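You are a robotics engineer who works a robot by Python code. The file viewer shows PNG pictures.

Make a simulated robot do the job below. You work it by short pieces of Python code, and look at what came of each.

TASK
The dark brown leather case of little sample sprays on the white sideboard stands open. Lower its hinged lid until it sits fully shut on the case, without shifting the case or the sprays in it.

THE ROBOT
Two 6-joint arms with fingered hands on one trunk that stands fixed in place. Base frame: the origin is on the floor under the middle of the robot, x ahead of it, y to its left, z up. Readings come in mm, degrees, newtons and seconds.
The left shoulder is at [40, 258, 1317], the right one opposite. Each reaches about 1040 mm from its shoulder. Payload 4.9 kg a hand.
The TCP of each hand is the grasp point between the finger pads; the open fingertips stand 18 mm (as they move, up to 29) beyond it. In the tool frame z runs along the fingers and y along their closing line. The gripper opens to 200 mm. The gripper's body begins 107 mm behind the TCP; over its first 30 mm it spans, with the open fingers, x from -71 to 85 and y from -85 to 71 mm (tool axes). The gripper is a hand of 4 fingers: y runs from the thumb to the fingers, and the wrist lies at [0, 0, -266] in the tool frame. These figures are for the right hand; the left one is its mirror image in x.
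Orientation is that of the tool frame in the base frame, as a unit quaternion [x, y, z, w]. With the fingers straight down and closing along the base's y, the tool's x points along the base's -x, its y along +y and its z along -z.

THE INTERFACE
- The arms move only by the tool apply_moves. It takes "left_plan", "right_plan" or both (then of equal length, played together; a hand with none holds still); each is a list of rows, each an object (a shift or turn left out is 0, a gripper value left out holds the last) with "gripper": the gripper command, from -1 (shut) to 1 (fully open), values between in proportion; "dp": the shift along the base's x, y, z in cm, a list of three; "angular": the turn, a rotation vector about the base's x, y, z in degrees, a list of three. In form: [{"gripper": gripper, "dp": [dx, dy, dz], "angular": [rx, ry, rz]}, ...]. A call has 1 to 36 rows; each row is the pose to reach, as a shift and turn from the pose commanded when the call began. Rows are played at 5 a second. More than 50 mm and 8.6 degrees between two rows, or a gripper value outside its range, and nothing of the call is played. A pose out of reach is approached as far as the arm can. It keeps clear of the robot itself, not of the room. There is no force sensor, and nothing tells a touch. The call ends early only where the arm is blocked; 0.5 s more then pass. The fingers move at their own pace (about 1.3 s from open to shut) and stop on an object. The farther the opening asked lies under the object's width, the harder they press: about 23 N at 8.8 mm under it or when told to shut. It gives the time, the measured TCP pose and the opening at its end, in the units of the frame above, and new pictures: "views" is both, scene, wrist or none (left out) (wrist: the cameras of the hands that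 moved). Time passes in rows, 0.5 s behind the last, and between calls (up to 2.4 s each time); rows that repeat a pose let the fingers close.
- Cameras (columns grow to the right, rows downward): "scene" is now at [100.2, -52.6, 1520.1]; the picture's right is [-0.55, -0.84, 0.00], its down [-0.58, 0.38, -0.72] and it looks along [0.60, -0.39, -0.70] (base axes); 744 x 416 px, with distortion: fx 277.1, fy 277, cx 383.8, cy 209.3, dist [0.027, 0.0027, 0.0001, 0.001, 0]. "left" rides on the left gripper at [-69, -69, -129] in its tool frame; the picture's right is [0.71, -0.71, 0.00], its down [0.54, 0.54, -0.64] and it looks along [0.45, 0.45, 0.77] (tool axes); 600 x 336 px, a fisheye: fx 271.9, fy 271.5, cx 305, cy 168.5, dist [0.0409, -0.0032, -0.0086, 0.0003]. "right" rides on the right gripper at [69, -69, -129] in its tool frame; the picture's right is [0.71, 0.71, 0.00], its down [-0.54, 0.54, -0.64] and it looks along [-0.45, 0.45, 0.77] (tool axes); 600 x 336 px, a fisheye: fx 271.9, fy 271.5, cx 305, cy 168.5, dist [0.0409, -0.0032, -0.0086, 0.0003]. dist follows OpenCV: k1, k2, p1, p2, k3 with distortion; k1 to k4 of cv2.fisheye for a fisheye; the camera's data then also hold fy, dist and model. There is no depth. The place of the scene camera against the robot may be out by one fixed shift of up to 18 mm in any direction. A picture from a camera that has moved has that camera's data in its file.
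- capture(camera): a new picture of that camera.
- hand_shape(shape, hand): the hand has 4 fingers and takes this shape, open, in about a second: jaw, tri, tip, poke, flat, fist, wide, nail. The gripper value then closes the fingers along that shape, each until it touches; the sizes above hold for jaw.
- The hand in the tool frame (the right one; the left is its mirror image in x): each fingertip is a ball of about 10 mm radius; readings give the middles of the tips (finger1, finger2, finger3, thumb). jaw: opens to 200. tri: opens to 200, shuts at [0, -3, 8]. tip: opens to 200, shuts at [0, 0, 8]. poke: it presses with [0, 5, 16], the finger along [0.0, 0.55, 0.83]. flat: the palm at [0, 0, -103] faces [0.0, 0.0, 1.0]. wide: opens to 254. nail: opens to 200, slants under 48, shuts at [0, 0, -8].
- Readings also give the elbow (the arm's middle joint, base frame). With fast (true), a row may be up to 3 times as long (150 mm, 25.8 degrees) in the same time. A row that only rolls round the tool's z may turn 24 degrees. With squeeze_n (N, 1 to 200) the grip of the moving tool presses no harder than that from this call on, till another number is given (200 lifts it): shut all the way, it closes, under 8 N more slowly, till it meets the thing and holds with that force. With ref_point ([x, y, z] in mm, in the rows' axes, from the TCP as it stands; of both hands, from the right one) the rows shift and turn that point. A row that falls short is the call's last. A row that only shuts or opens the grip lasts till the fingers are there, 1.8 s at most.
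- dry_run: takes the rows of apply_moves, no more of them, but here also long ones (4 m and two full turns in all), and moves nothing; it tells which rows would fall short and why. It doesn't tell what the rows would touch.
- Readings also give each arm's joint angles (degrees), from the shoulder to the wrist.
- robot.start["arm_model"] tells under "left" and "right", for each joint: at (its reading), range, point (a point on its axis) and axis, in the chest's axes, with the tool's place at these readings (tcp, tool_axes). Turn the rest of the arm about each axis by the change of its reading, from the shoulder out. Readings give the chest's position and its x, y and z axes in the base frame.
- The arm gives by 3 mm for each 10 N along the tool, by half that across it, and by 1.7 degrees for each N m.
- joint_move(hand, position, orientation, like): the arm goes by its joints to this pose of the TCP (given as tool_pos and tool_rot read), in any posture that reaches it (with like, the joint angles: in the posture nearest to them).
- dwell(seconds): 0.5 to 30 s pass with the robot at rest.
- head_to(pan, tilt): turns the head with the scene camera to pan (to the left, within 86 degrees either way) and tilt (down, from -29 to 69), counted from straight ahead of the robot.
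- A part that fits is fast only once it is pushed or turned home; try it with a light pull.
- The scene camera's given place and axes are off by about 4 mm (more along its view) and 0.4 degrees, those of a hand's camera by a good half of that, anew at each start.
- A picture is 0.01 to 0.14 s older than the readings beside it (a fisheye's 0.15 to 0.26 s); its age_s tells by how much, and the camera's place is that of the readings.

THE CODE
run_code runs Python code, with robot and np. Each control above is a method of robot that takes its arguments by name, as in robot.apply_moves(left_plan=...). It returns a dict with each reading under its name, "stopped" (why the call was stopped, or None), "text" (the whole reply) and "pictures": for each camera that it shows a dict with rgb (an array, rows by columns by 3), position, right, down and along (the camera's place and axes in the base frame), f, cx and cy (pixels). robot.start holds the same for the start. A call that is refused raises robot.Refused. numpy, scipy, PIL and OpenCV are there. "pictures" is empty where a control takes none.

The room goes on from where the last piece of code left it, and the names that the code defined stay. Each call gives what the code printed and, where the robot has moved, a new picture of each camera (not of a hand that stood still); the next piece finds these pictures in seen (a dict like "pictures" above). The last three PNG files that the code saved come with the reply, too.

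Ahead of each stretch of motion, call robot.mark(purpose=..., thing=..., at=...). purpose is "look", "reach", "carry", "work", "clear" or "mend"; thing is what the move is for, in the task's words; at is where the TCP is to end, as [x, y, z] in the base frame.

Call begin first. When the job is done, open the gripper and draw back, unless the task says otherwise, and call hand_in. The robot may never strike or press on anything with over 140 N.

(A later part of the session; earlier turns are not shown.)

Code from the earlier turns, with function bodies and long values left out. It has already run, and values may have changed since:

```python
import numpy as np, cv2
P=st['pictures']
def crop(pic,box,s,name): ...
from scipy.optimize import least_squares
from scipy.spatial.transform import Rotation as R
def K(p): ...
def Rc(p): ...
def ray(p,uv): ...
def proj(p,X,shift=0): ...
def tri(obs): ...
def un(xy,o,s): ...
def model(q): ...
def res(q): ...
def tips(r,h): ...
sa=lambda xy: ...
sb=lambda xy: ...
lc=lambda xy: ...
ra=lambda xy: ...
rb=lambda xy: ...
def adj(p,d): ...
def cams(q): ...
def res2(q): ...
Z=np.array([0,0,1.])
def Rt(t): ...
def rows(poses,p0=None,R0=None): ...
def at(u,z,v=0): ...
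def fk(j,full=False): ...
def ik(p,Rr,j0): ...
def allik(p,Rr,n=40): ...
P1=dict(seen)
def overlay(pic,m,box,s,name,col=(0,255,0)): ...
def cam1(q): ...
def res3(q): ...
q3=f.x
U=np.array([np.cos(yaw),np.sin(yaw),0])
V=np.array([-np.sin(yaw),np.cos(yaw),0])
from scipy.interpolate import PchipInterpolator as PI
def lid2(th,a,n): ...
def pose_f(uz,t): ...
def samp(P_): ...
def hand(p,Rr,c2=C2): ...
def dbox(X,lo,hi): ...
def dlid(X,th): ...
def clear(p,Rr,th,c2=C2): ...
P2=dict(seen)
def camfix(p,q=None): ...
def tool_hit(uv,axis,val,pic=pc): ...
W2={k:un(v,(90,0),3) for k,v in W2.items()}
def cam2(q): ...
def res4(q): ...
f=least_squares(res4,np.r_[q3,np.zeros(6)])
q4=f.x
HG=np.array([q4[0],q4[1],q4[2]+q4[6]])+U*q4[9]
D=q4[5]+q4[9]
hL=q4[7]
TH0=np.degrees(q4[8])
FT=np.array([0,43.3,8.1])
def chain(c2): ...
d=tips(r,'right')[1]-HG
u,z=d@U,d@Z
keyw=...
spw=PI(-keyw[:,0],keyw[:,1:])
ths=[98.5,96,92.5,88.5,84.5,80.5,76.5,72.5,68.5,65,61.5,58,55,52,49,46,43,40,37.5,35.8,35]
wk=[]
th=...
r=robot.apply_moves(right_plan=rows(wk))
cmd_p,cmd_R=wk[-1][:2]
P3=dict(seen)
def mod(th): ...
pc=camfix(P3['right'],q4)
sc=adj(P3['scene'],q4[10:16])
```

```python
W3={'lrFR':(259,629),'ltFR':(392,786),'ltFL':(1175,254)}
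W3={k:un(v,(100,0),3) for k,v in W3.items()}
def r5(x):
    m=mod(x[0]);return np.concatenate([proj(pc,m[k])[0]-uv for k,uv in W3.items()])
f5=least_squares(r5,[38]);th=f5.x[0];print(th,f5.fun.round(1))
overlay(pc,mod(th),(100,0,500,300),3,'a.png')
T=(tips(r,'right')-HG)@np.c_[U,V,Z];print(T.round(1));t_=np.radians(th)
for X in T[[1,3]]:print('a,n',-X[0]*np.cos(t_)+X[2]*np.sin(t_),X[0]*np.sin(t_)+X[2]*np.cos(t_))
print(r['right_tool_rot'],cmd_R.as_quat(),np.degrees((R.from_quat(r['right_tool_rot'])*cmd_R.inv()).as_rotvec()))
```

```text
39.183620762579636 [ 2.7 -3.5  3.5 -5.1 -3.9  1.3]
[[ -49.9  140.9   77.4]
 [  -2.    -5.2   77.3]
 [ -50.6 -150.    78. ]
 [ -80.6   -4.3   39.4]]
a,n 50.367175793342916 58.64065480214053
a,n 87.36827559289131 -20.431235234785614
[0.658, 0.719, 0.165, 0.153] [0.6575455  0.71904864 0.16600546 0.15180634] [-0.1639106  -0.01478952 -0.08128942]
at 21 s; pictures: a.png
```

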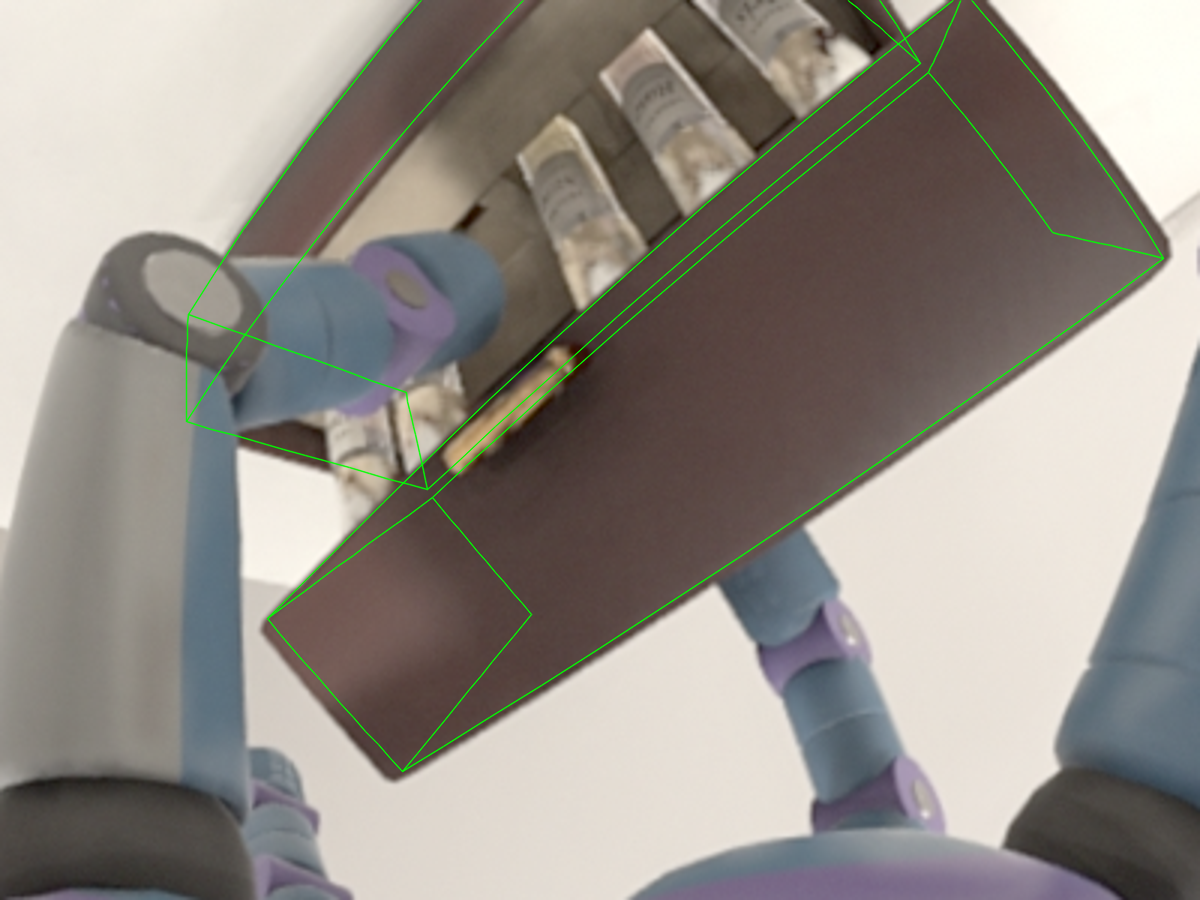

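```python
VOFF=-4.
d=(cmd_p+cmd_R.apply(FT)-HG);t_=np.radians(39.2);a0=-(d@U)*np.cos(t_)+d[2]*np.sin(t_);n0=(d@U)*np.sin(t_)+d[2]*np.cos(t_);print(a0,n0)
keyw=np.array([[39.2,a0,26,n0],[30,49.6,32,58],[22,48.8,36.5,58.2],[16,48,38,58.3],[10,47,38,58.3],[0,45.3,38,58.3]])
spw=PI(-keyw[:,0],keyw[:,1:])
wk=[]
for th in [38,35.5,32,28.5,25,21.5,18,14.5,11.5,8.5,6,4,2.3,1,0]:
    a,t,n=spw(-th);p,Rr=pose_f(lid2(th,a,n),t);wk.append((p,Rr,None));c=clear(p,Rr,th);print(th,c['th'],c['base'],c['f1'],c['thumb'])
wk+= [(p-Z*.8,Rr,None),(p-Z*1.4,Rr,None)]
dr=robot.dry_run(right_plan=rows(wk));print(dr['text'])
if dr['text'].startswith('every row'):
    robot.mark(purpose='work',thing='the hinged lid of the leather case',at=[float(x) for x in wk[-1][0]])
    r=robot.apply_moves(right_plan=rows(wk));cmd_p,cmd_R=wk[-1][:2]
    print(r['stopped'],r['right_tool_pos'],cmd_p,r['right_fingertips'],r['right_grip_width'])
```

```text
50.371938859801816 57.84773570221112
38 10.8 27.4 14.0 [-82.0, 37.0]
35.5 10.3 24.8 14.1 [-84.0, 35.0]
32 9.4 21.1 14.2 [-86.0, 31.0]
28.5 8.3 17.4 14.3 [-89.0, 27.0]
25 7.4 13.5 14.3 [-91.0, 23.0]
21.5 6.2 10.4 14.4 [-94.0, 20.0]
18 5.2 8.3 14.5 [-97.0, 17.0]
14.5 4.9 7.9 14.6 [-100.0, 15.0]
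11.5 5.5 8.3 14.5 [-103.0, 13.0]
8.5 7.0 9.3 14.7 [-106.0, 11.0]
6 8.7 10.4 15.1 [-109.0, 9.0]
4 10.3 11.5 15.5 [-110.0, 8.0]
2.3 11.7 12.5 16.0 [-112.0, 7.0]
1 12.7 13.3 16.4 [-113.0, 6.0]
0 13.5 14.0 16.7 [-114.0, 5.0]
every row is in reach
right fingertips at the last pose, as now bent (base frame): [[688.0, -168.0, 891.0], [748.0, -309.0, 902.0], [714.0, -459.0, 891.0], [679.0, -315.0, 848.0]]
None [710.4, -311.7, 885.7] [ 708.63962968 -312.38276758  880.97463377] [[131.5, -0.3, -1.8], [0.5, 48.0, 9.6], [-131.3, 0.8, -1.2], [0.1, -44.2, 7.8]] 72.1
at 25 s; pictures: scene, right
```

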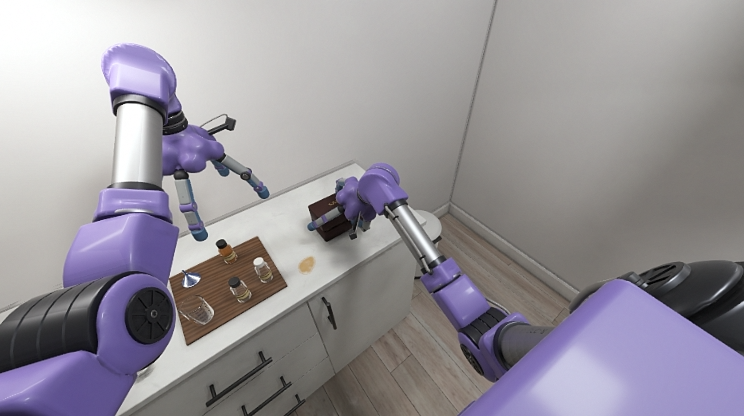

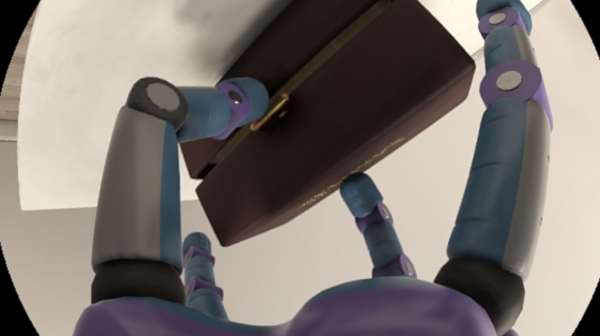

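```python
print(r['text'])
P4=dict(seen)
pc=camfix(P4['right'],q4);pc['rgb']=(255*(pc['rgb']/255.)**.5).astype(np.uint8)
W4={'lrFR':(196,188),'ltFR':(221,248),'ltFL':(476,63)}
def r5(x):
    m=mod(x[0]);return np.concatenate([proj(pc,m[k])[0]-uv for k,uv in W4.items()])
f5=least_squares(r5,[8]);th=f5.x[0];print(th,f5.fun.round(1))
overlay(pc,mod(th),(150,0,500,270),4,'a.png')
crop(pc,(150,0,500,270),4,'b.png')
sc=adj(P4['scene'],q4[10:16]);sc['rgb']=(255*(sc['rgb']/255.)**.6).astype(np.uint8);overlay(sc,mod(th),(280,150,400,260),9,'c.png')
T=(tips(r,'right')-HG)@np.c_[U,V,Z];print(T.round(1));t_=np.radians(th)
for X in T:print('a,n',-X[0]*np.cos(t_)+X[2]*np.sin(t_),X[0]*np.sin(t_)+X[2]*np.cos(t_))
print(np.degrees((R.from_quat(r['right_tool_rot'])*cmd_R.inv()).as_rotvec()))
```

```text
time: 24.6
left_tool_pos: [737.2, 13.9, 1070.0]
left_tool_rot: [0.193, 0.981, 0.001, 0.0]
left_grip_width: 199.9
left_shape: jaw
left_fingertips: [[-109.7, 0.1, 8.2], [-0.2, 111.0, 9.0], [109.8, -0.2, 8.0], [-0.4, -108.9, 8.1]]
left_joint angles: [67.3, -21.0, 0.0, 44.2, 51.3, -147.8, 143.9]
left_elbow: [373.9, 124.3, 1212.9]
right_tool_pos: [710.4, -311.7, 885.7]
right_tool_rot: [0.637, 0.694, 0.248, 0.226]
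right_grip_width: 72.1
right_shape: tip
right_fingertips: [[131.5, -0.3, -1.8], [0.5, 48.0, 9.6], [-131.3, 0.8, -1.2], [0.1, -44.2, 7.8]]
right_joint angles: [14.3, 11.4, 0.0, 98.1, 39.5, -87.0, 22.3]
right_elbow: [160.5, -332.9, 972.0]
right joints allow a turn about the tool's z of: [150.0, -190.0]
chest position: [-0.4, 0.2, 1317.9]
chest axes: [[1.0, 0.0, 0.0002], [0.0, 1.0, -0.0001], [-0.0002, 0.0001, 1.0]]
head pan, tilt: [-33.3, 44.0]
5.421663630924787 [ 2.5 -0.8  5.  -3.6 -4.3  1.4]
[[ -83.6  128.    42.9]
 [ -39.3   -3.2   64.3]
 [ -83.1 -134.8   42.5]
 [-111.9   -3.2    7.4]]
a,n 87.25852037723693 34.76381534059288
a,n 45.226673258880105 60.25269284205089
a,n 86.7546319112436 34.44548412373508
a,n 112.10512447130657 -3.241472299208583
[ 0.23534128 -1.19355194 -0.16707115]
at 25 s; pictures: a.png, b.png, c.png
```

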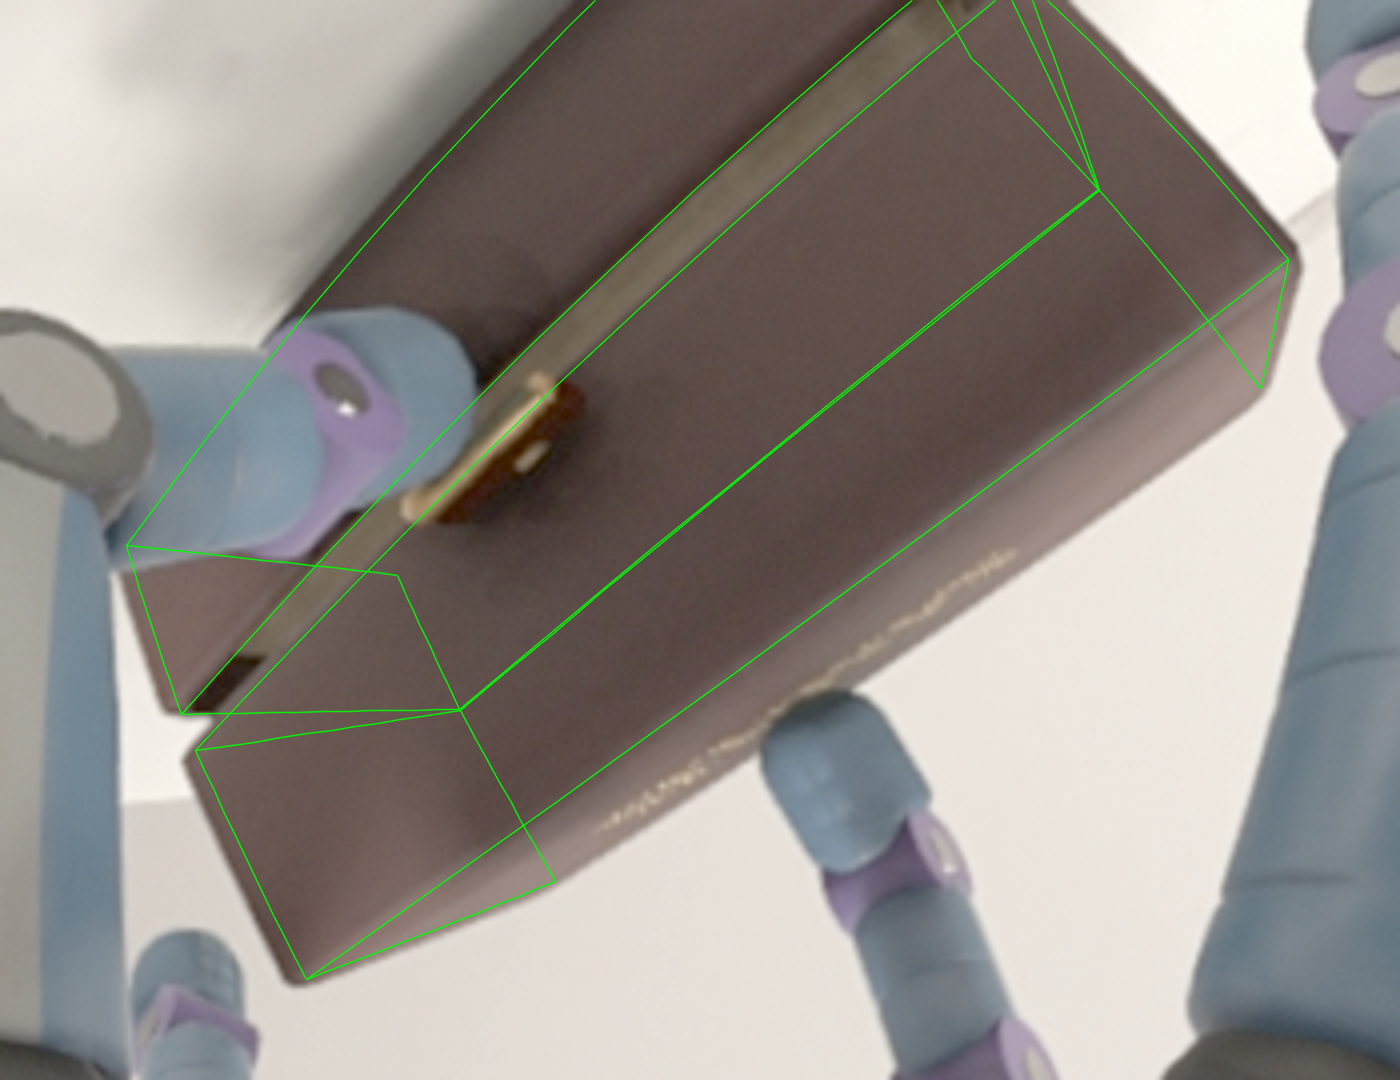

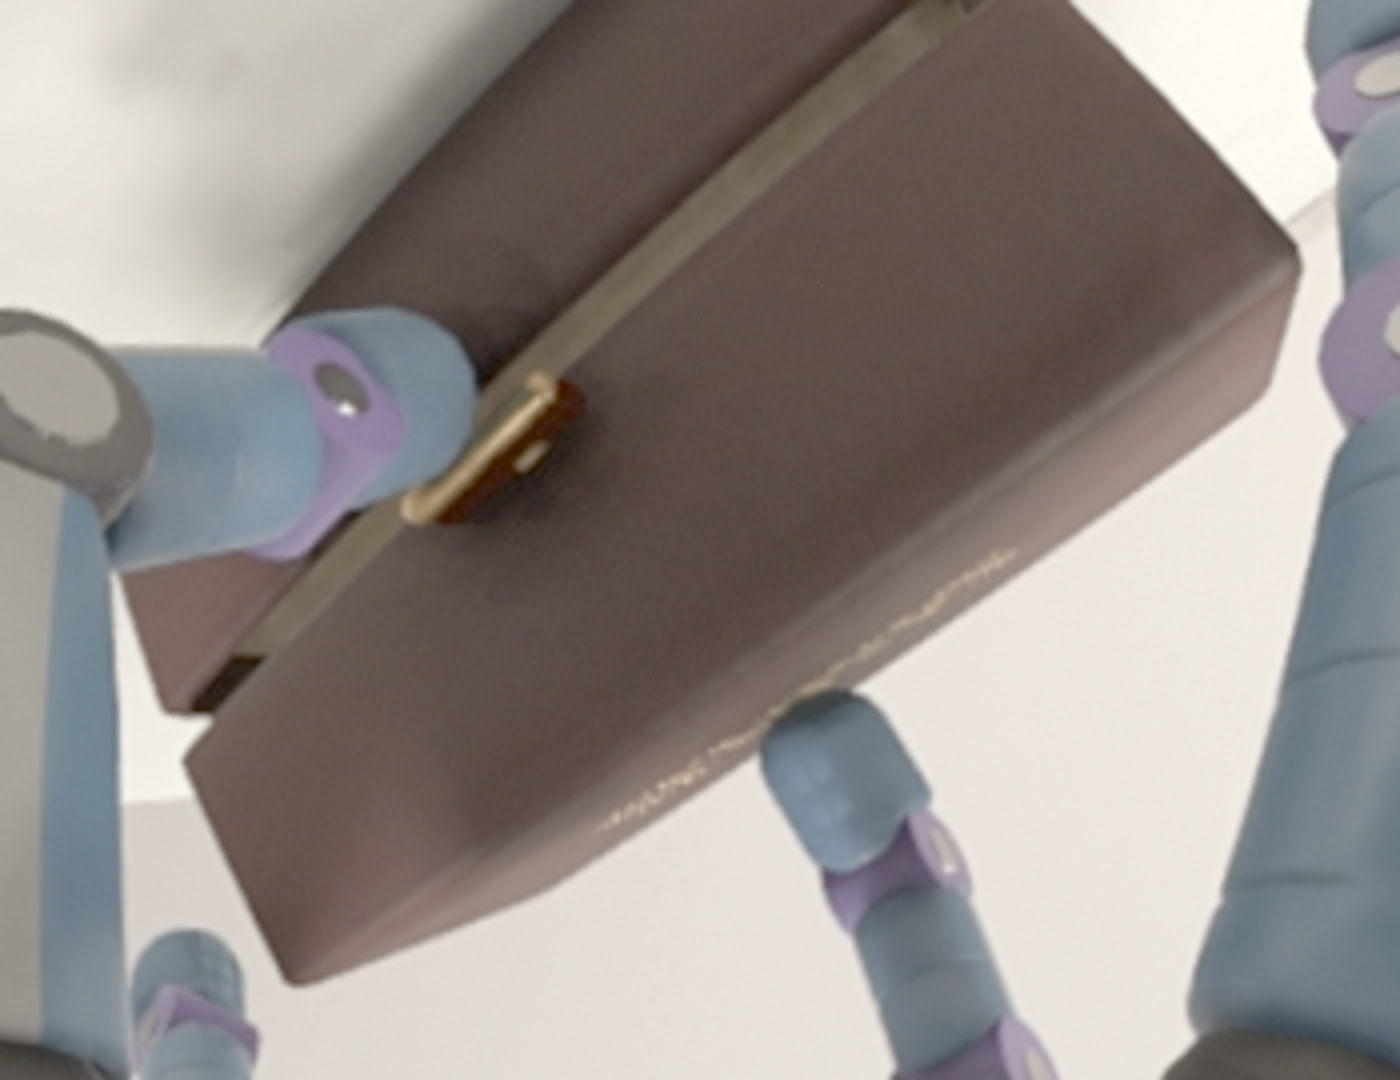

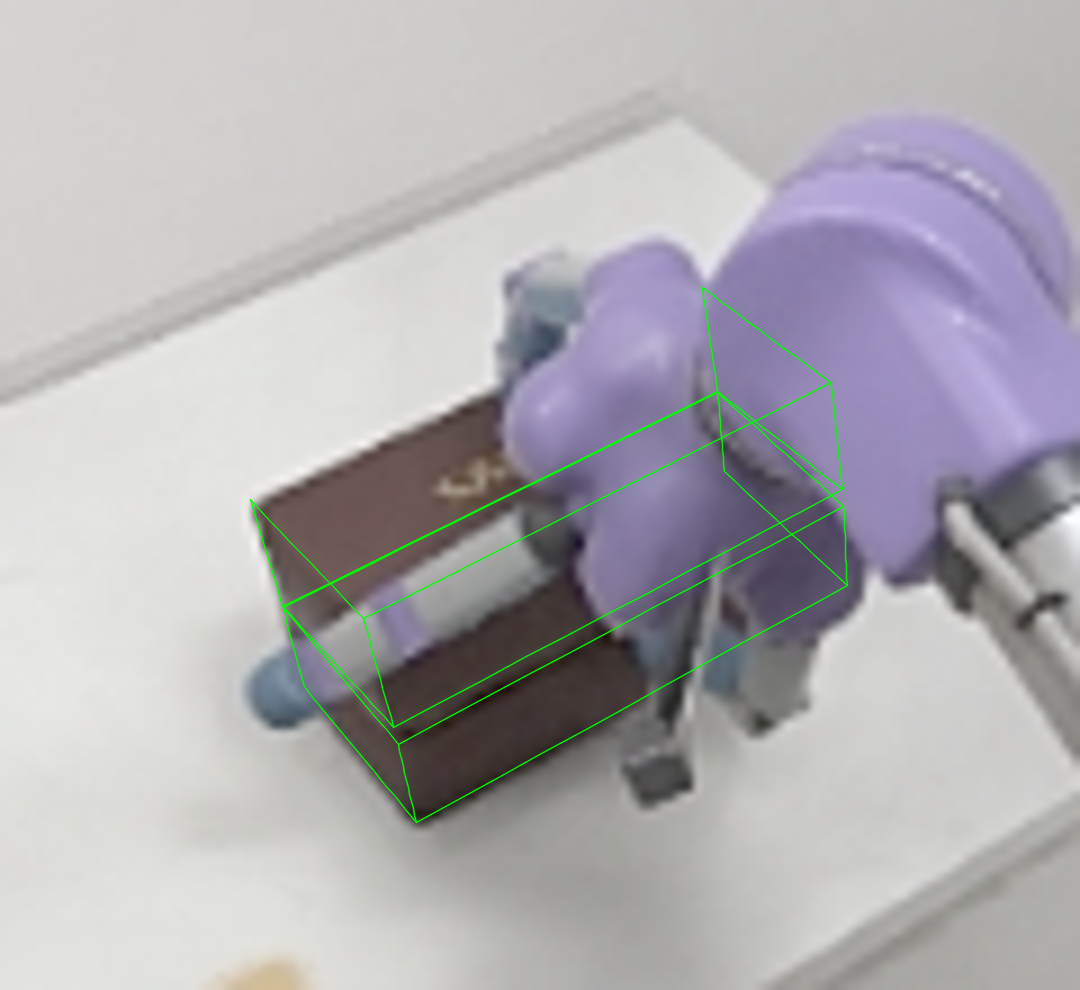

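```python
c1=camfix(P1['right'],q4);c2=camfix(P2['right'],q4);c3=camfix(P3['right'],q4);c4=camfix(P4['right'],q4);c0=camfix(P['right'],q4);cs=adj(P['scene'],q4[10:16])
B=np.c_[U,V,Z]
def inlid(c,th):
    t=np.radians(th);A=np.c_[-U*np.cos(t)+Z*np.sin(t),V,U*np.sin(t)+Z*np.cos(t)];return A
def tri_lid(obs):
    A=np.zeros((3,3));b=np.zeros(3);rs=[]
    for c,th,uv in obs:
        M_=inlid(c,th);d=M_.T@ray(c,uv);o=M_.T@(c['position']-HG);M=np.eye(3)-np.outer(d,d);A+=M;b+=M@o;rs.append((M,o))
    X=np.linalg.solve(A,b);return X.round(1),np.round([np.linalg.norm(M@(X-o)) for M,o in rs],1)
u1=lambda x:un(x,(195,0),5);u2=lambda x:un(x,(90,0),3);u3=lambda x:un(x,(100,0),3);u4=lambda x:un(x,(150,0),4)
print('tab outer L',tri_lid([(c1,TH0,u1((836,608))),(c2,TH0,u2((708,462))),(c3,39.2,u3((563,360))),(c4,5.4,u4((541,384)))]))
print('tab outer R',tri_lid([(c1,TH0,u1((730,692))),(c2,TH0,u2((590,552))),(c3,39.2,u3((457,462))),(c4,5.4,u4((415,510)))]))
print('inner corner R',tri_lid([(c1,TH0,u1((492,652))),(c2,TH0,u2((463,460))),(c0,TH0,un((240,562),(255,140),8)),(cs,TH0,un((640,330),(280,150),9))]))
print('inner corner L',tri_lid([(c1,TH0,u1((1005,232))),(c2,TH0,u2((932,50))),(c0,TH0,un((758,668),(255,140),8))]))
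sp0=[(812,555),(755,552),(658,530),(462,495),(360,468)]
for i,(a,b) in enumerate((((378,562),(767,50)),((452,522),(652,153)),((522,487),(541,252)),((657,420),(346,445)),((718,395),(259,530)))):
    ob=[(cs,un(a,(280,150),9)),(c1,u1(b))]
    if i==2:ob.append((c2,u2((385,60))))
    X,e=tri(ob);print('spray',((X-HG)@B).round(1),np.round(e,1))
p=robot.capture(camera='right')['pictures']['right']
p['rgb']=(255*(p['rgb']/255.)**.5).astype(np.uint8);crop(p,(200,50,320,160),9,'a.png')
crop(P1['right'],(220,0,380,130),8,'b.png')
```

```text
tab outer L (array([102.8,  13.6,   5.2]), array([1.5, 1.4, 0.8, 0.7]))
tab outer R (array([102.9, -14.1,   5.7]), array([1.5, 1.8, 1. , 0.7]))
inner corner R (array([ 11.5, -87.3,  41.8]), array([1.4, 3. , 1.6, 4.7]))
inner corner L (array([13.2, 91. , 41.8]), array([2. , 1. , 1.1]))
spray [-45.   73.4  39.7] [0.4 0.4]
spray [-45.9  43.5  42. ] [0.4 0.4]
spray [-47.9  14.9  44.4] [0.3 0.6 0.3]
spray [-46.4 -44.6  42.6] [0.3 0.3]
spray [-46.6 -73.1  40.8] [0.9 0.9]
at 25 s; pictures: a.png, b.png
```

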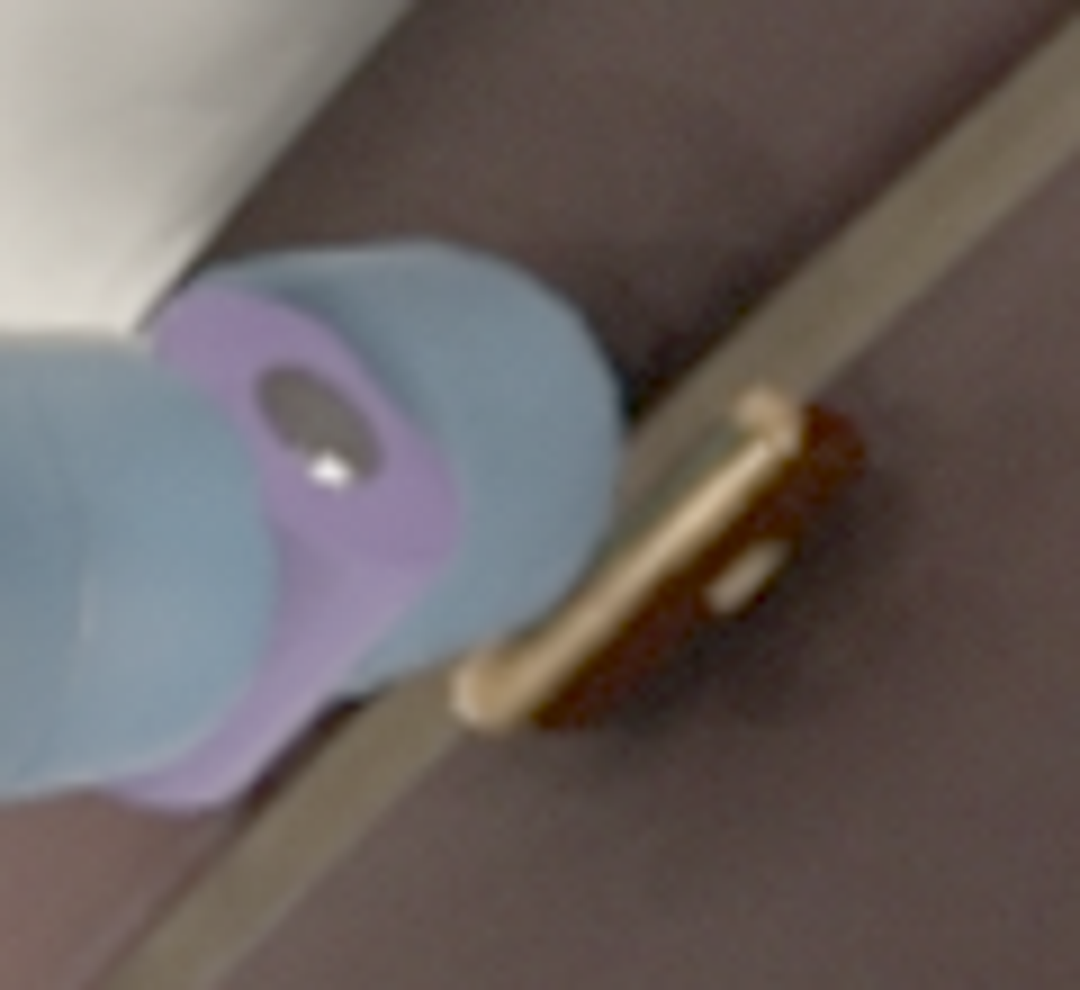

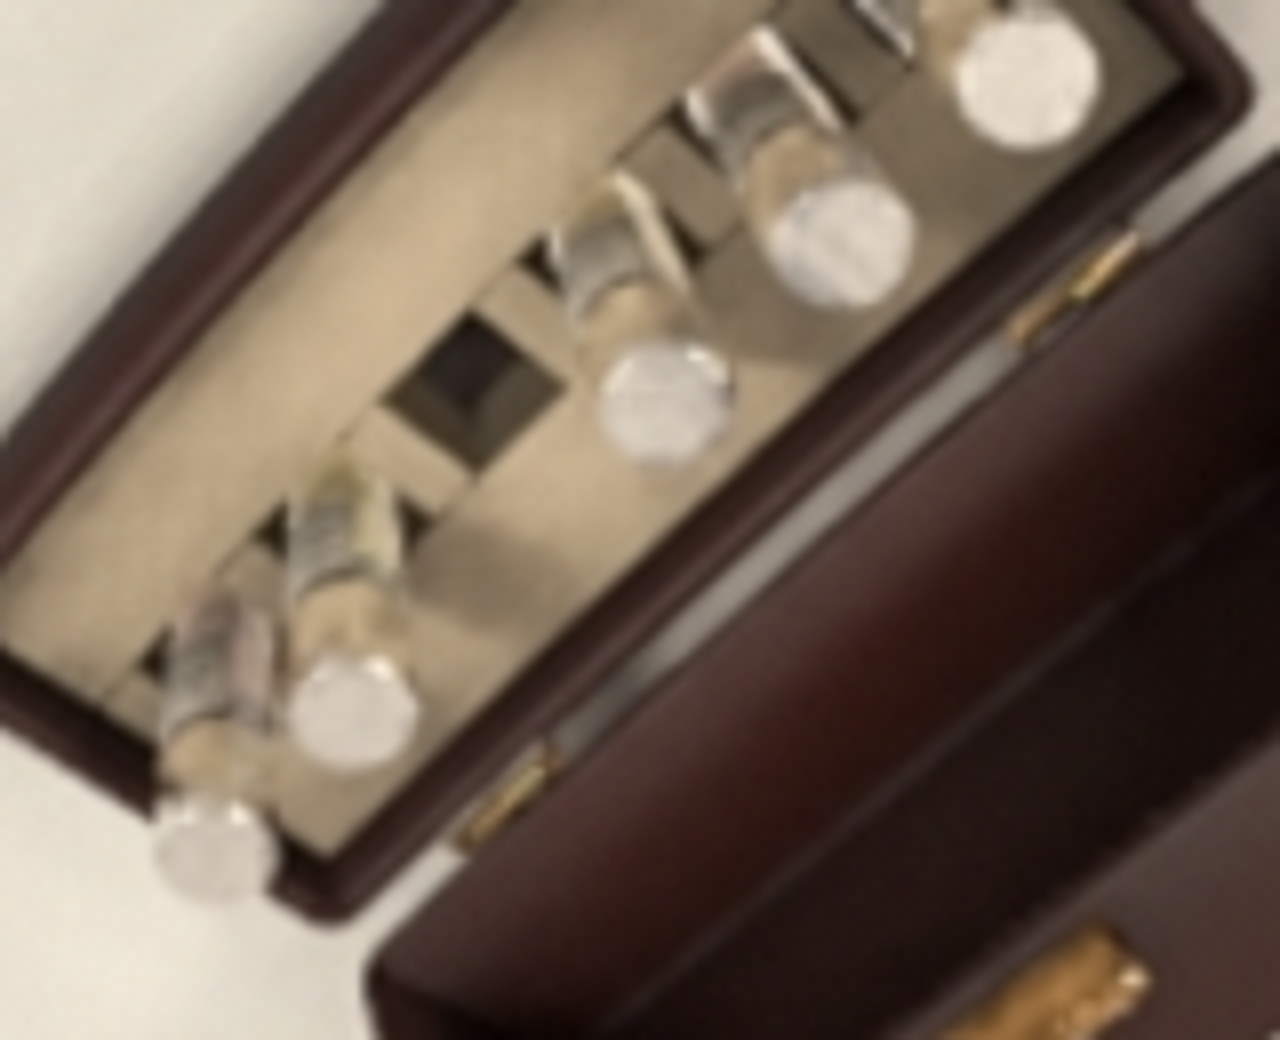

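```python
FT=np.array([0,55.5,8.1]);g2=-1+2*92/200
d=(cmd_p+cmd_R.apply(FT)-HG)@B;print(d)
wk=[(cmd_p,cmd_R,g2)]
for u,z in ((-36.5,64.2),(-38.5,63.3),(-41,61.8),(-43,60.2),(-44,59),(-44.3,58.2)):
    wk.append(pose_f((u,z),38)+(g2,))
robot.mark(purpose='mend',thing='the hinged lid of the leather case',at=[float(x) for x in wk[-1][0]])
r=robot.apply_moves(right_plan=rows(wk));cmd_p,cmd_R=wk[-1][:2]
print(r['stopped'],r['right_tool_pos'],cmd_p,r['right_fingertips'],r['right_grip_width'])
print(((tips(r,'right')-HG)@B).round(1),np.degrees((R.from_quat(r['right_tool_rot'])*cmd_R.inv()).as_rotvec()))
p=robot.capture(camera='right')['pictures']['right'];P5={'right':p}
pc=camfix(p,q4);pc['rgb']=(255*(pc['rgb']/255.)**.5).astype(np.uint8)
overlay(pc,mod(0),(150,0,500,290),4,'a.png');crop(pc,(150,0,500,290),4,'b.png')
```

```text
[-35.68626881  -4.          64.41107   ]
None [700.3, -312.5, 877.2] [ 700.06021776 -313.15091871  874.76356377] [[146.5, -0.2, -13.3], [0.1, 57.4, 9.3], [-146.2, 0.3, -13.5], [-0.2, -56.2, 8.7]] 94.3
[[-101.1  143.1   43.5]
 [ -41.9   -3.3   61.2]
 [-100.9 -149.6   43.3]
 [-131.4   -3.5   -8.8]] [ 0.14366885 -0.32496313 -0.01588941]
at 27 s; pictures: scene, right, a.png, b.png
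```

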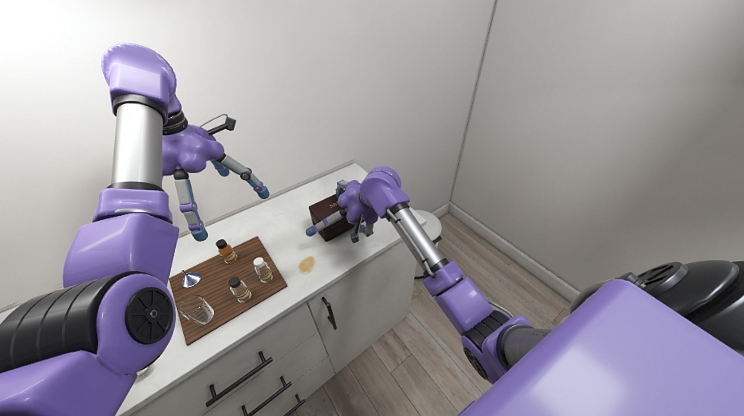

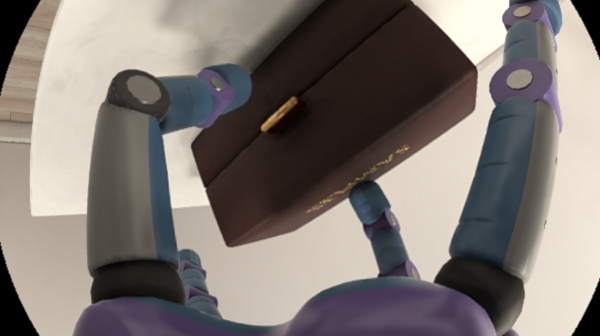

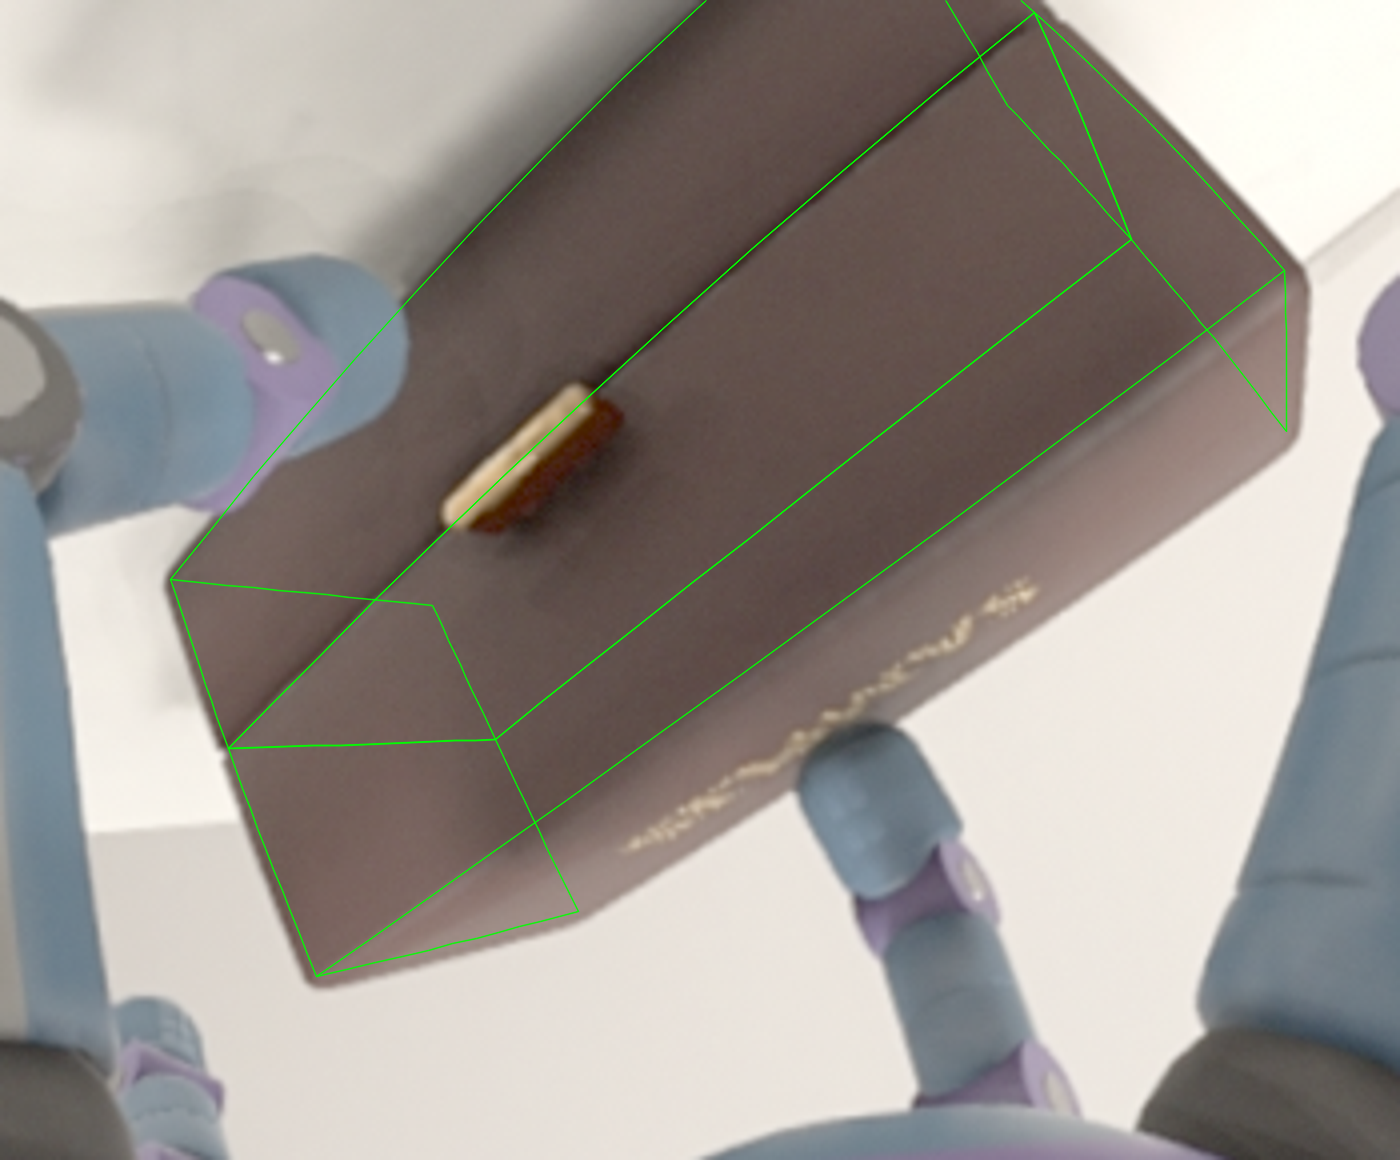

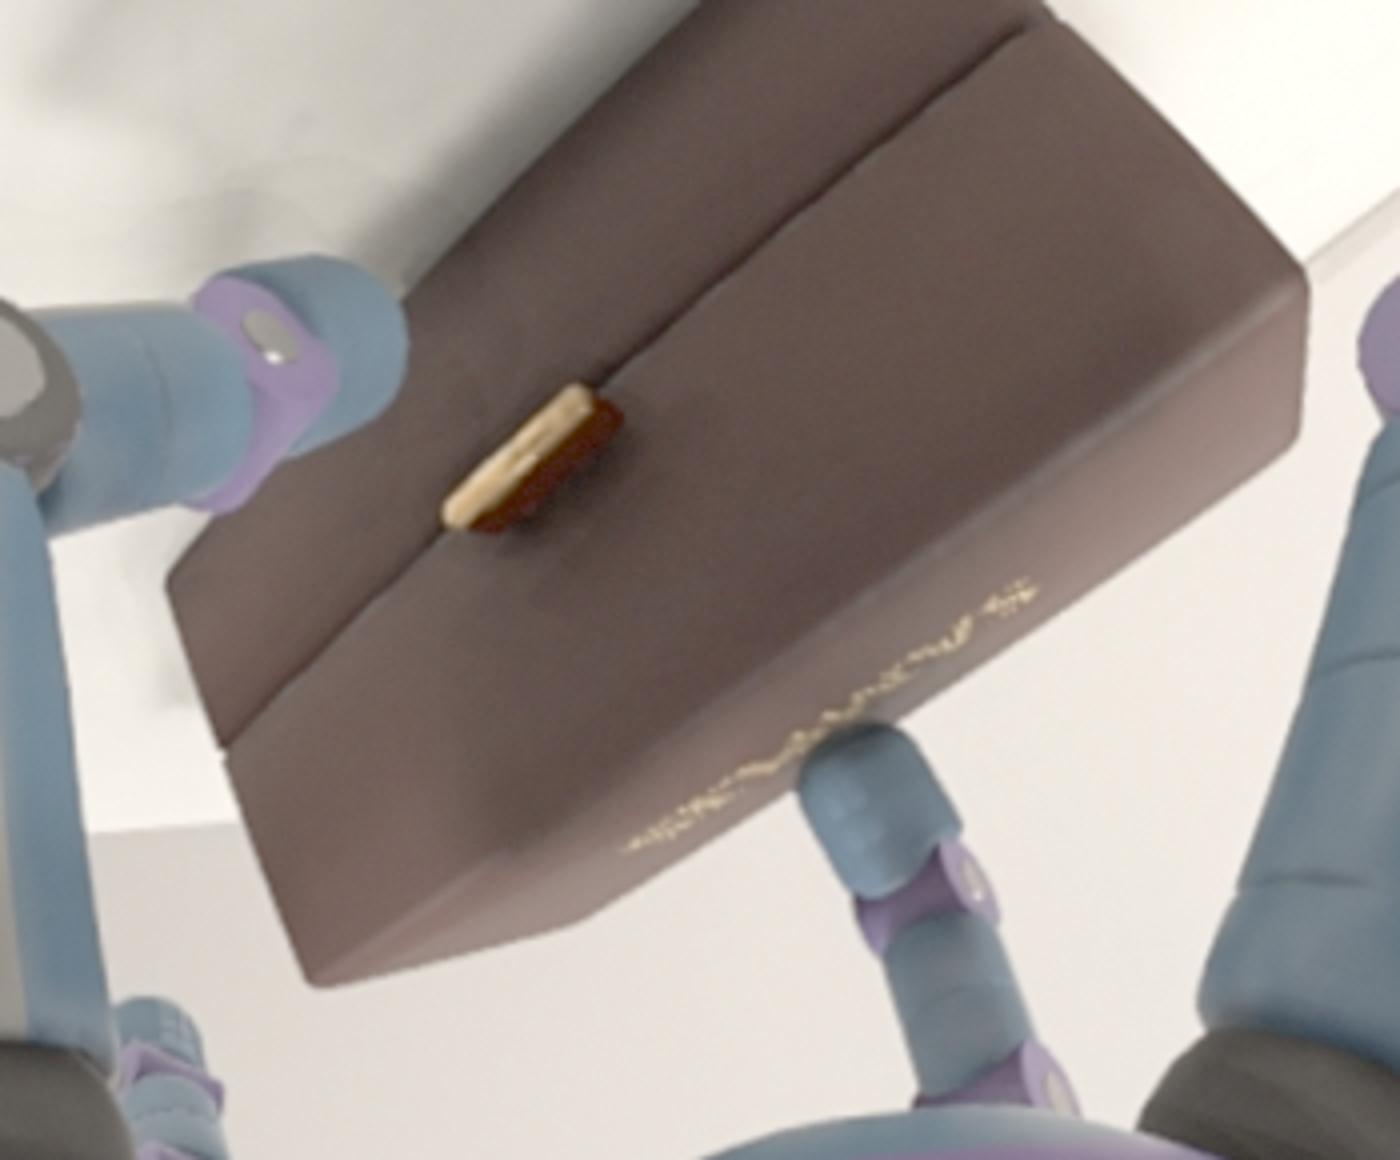

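```python
wk=[]
S_=[.04,.12,.25,.42,.6,.77,.9,.97,1]
for i,s in enumerate(S_):
    wk.append((cmd_p+U*(-85*s)+Z*(150*s)+V*(-45*s*s),cmd_R,g2 if i<2 else 1.0))
dr=robot.dry_run(right_plan=rows(wk));print(dr['text'])
if dr['text'].startswith('every row'):
    robot.mark(purpose='clear',thing='the hinged lid of the leather case',at=[float(x) for x in wk[-1][0]])
    r=robot.apply_moves(right_plan=rows(wk));cmd_p,cmd_R=wk[-1][:2]
    print(r['stopped'],r['right_tool_pos'],r['right_grip_width'])
    p=robot.capture(camera='right')['pictures']['right'];s_=robot.capture(camera='scene')['pictures']['scene']
    pc=camfix(p,q4);pc['rgb']=(255*(pc['rgb']/255.)**.5).astype(np.uint8)
    uv=proj(pc,np.array(list(mod(0).values())));bx=tuple(int(x) for x in np.r_[uv.min(0)-15,uv.max(0)+15])
    overlay(pc,mod(0),bx,5,'a.png');crop(pc,bx,5,'b.png')
    sc=adj(s_,q4[10:16]);sc['rgb']=(255*(sc['rgb']/255.)**.6).astype(np.uint8);overlay(sc,mod(0),(280,150,400,260),9,'c.png')
```

```text
every row is in reach
right fingertips at the last pose, as now bent (base frame): [[599.0, -221.0, 1035.0], [671.0, -361.0, 1053.0], [625.0, -512.0, 1035.0], [580.0, -369.0, 984.0]]
None [620.1, -364.9, 1024.1] 199.2
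at 29 s; pictures: scene, right, a.png, b.png, c.png
```

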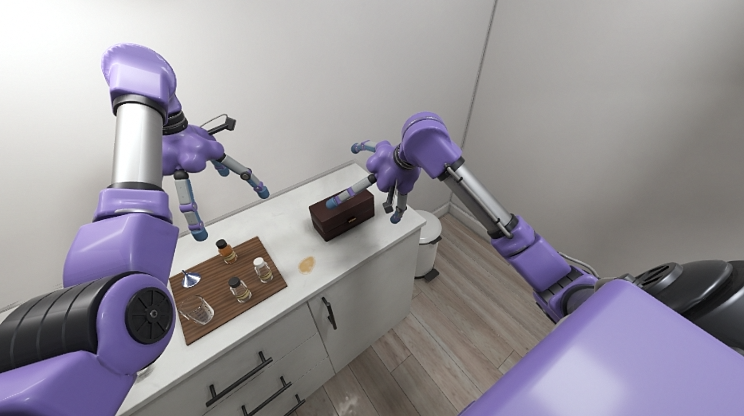

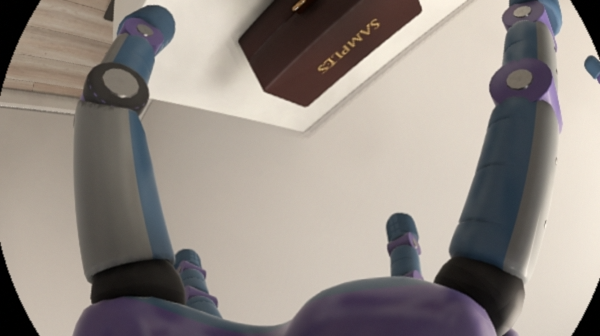

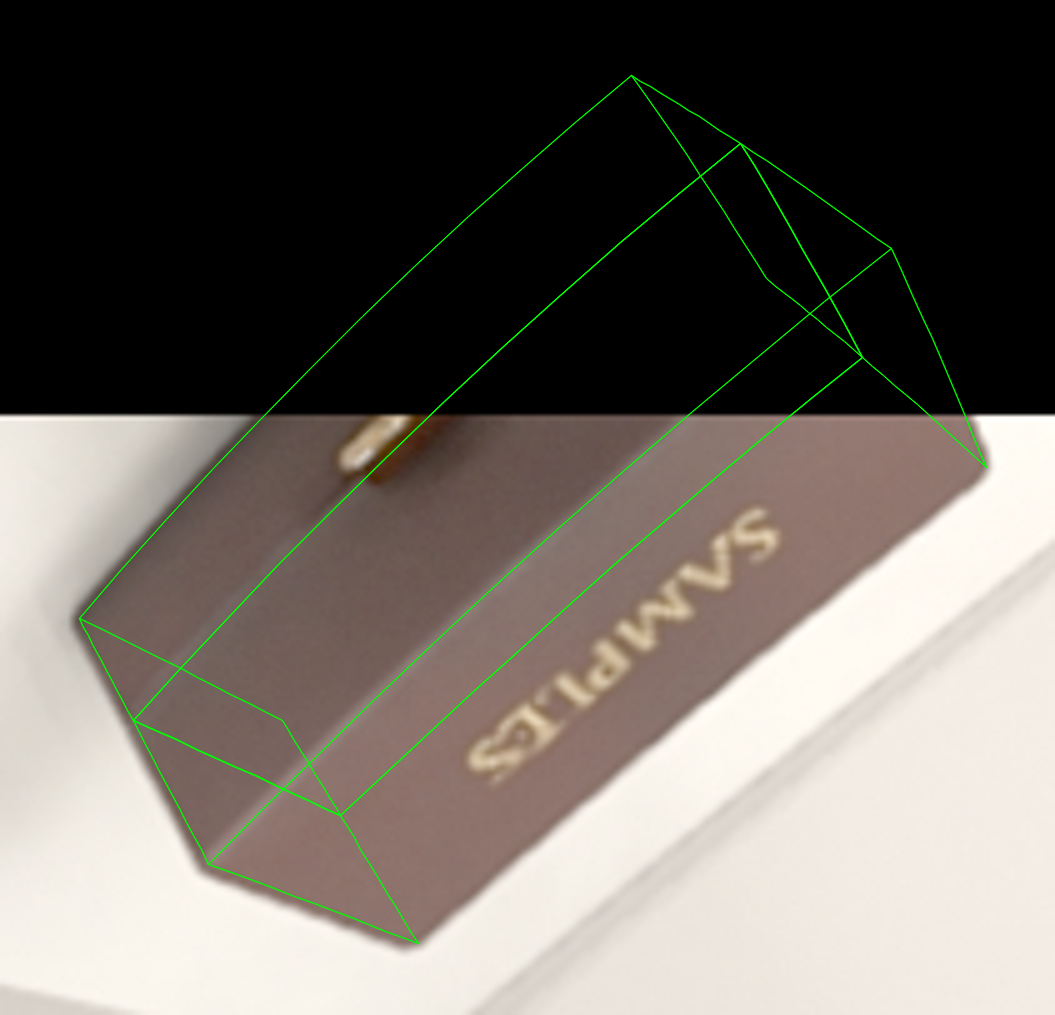

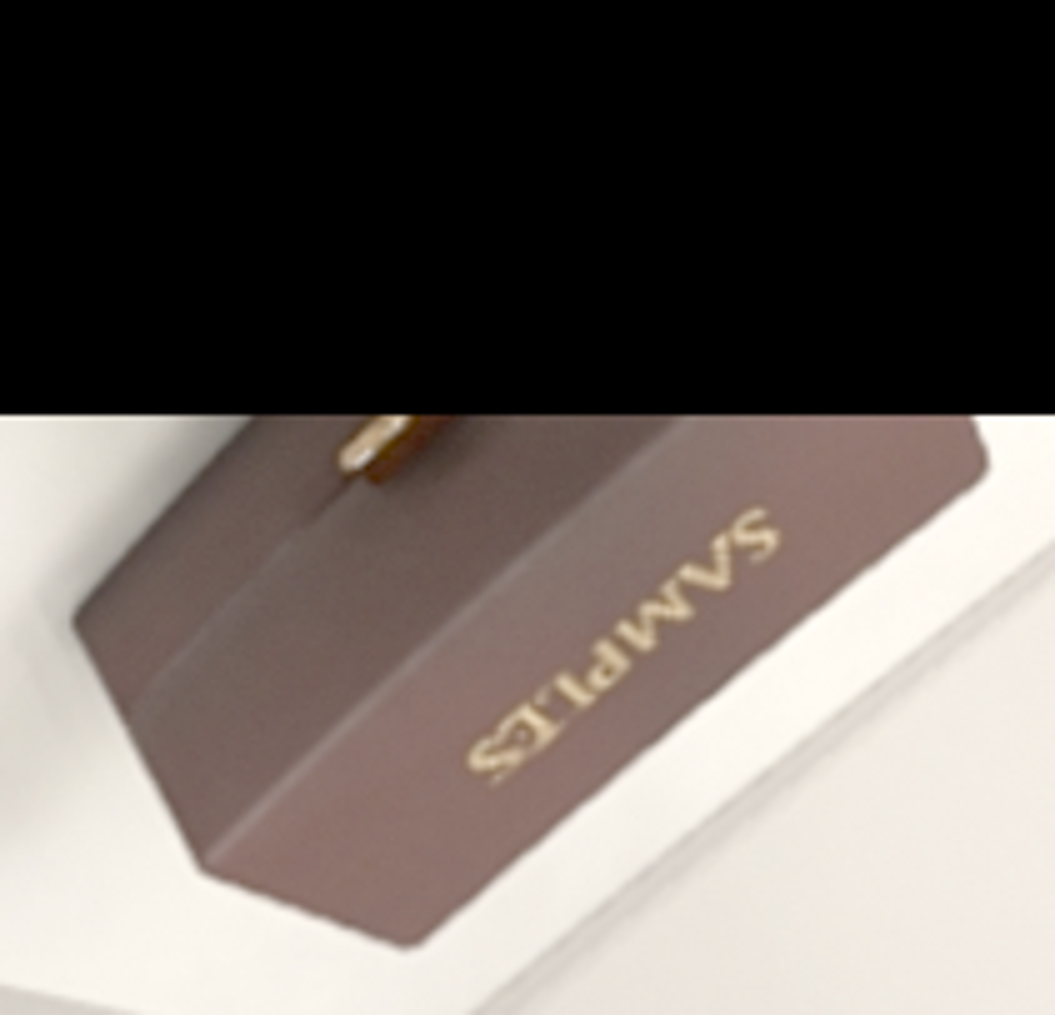

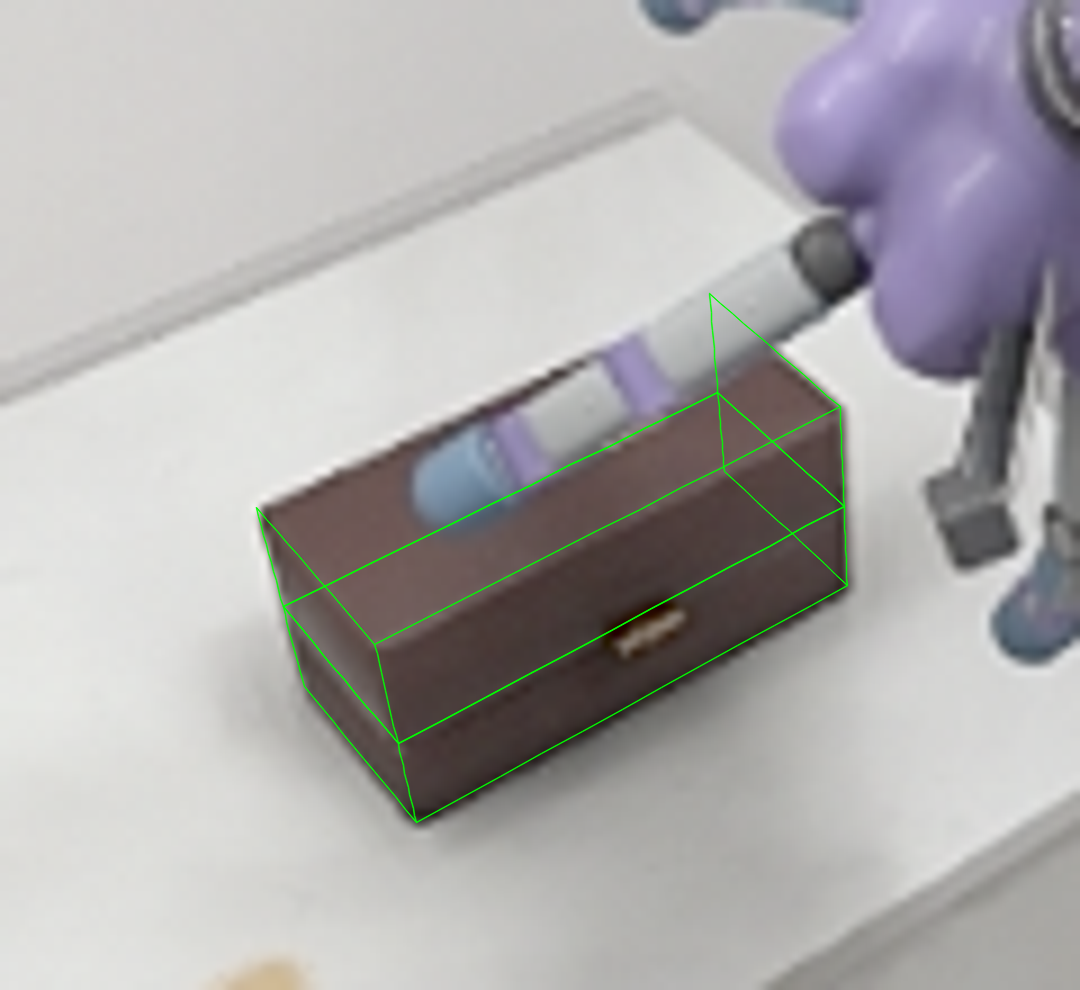

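Request:
hand_in()

```text
Handed in.
```

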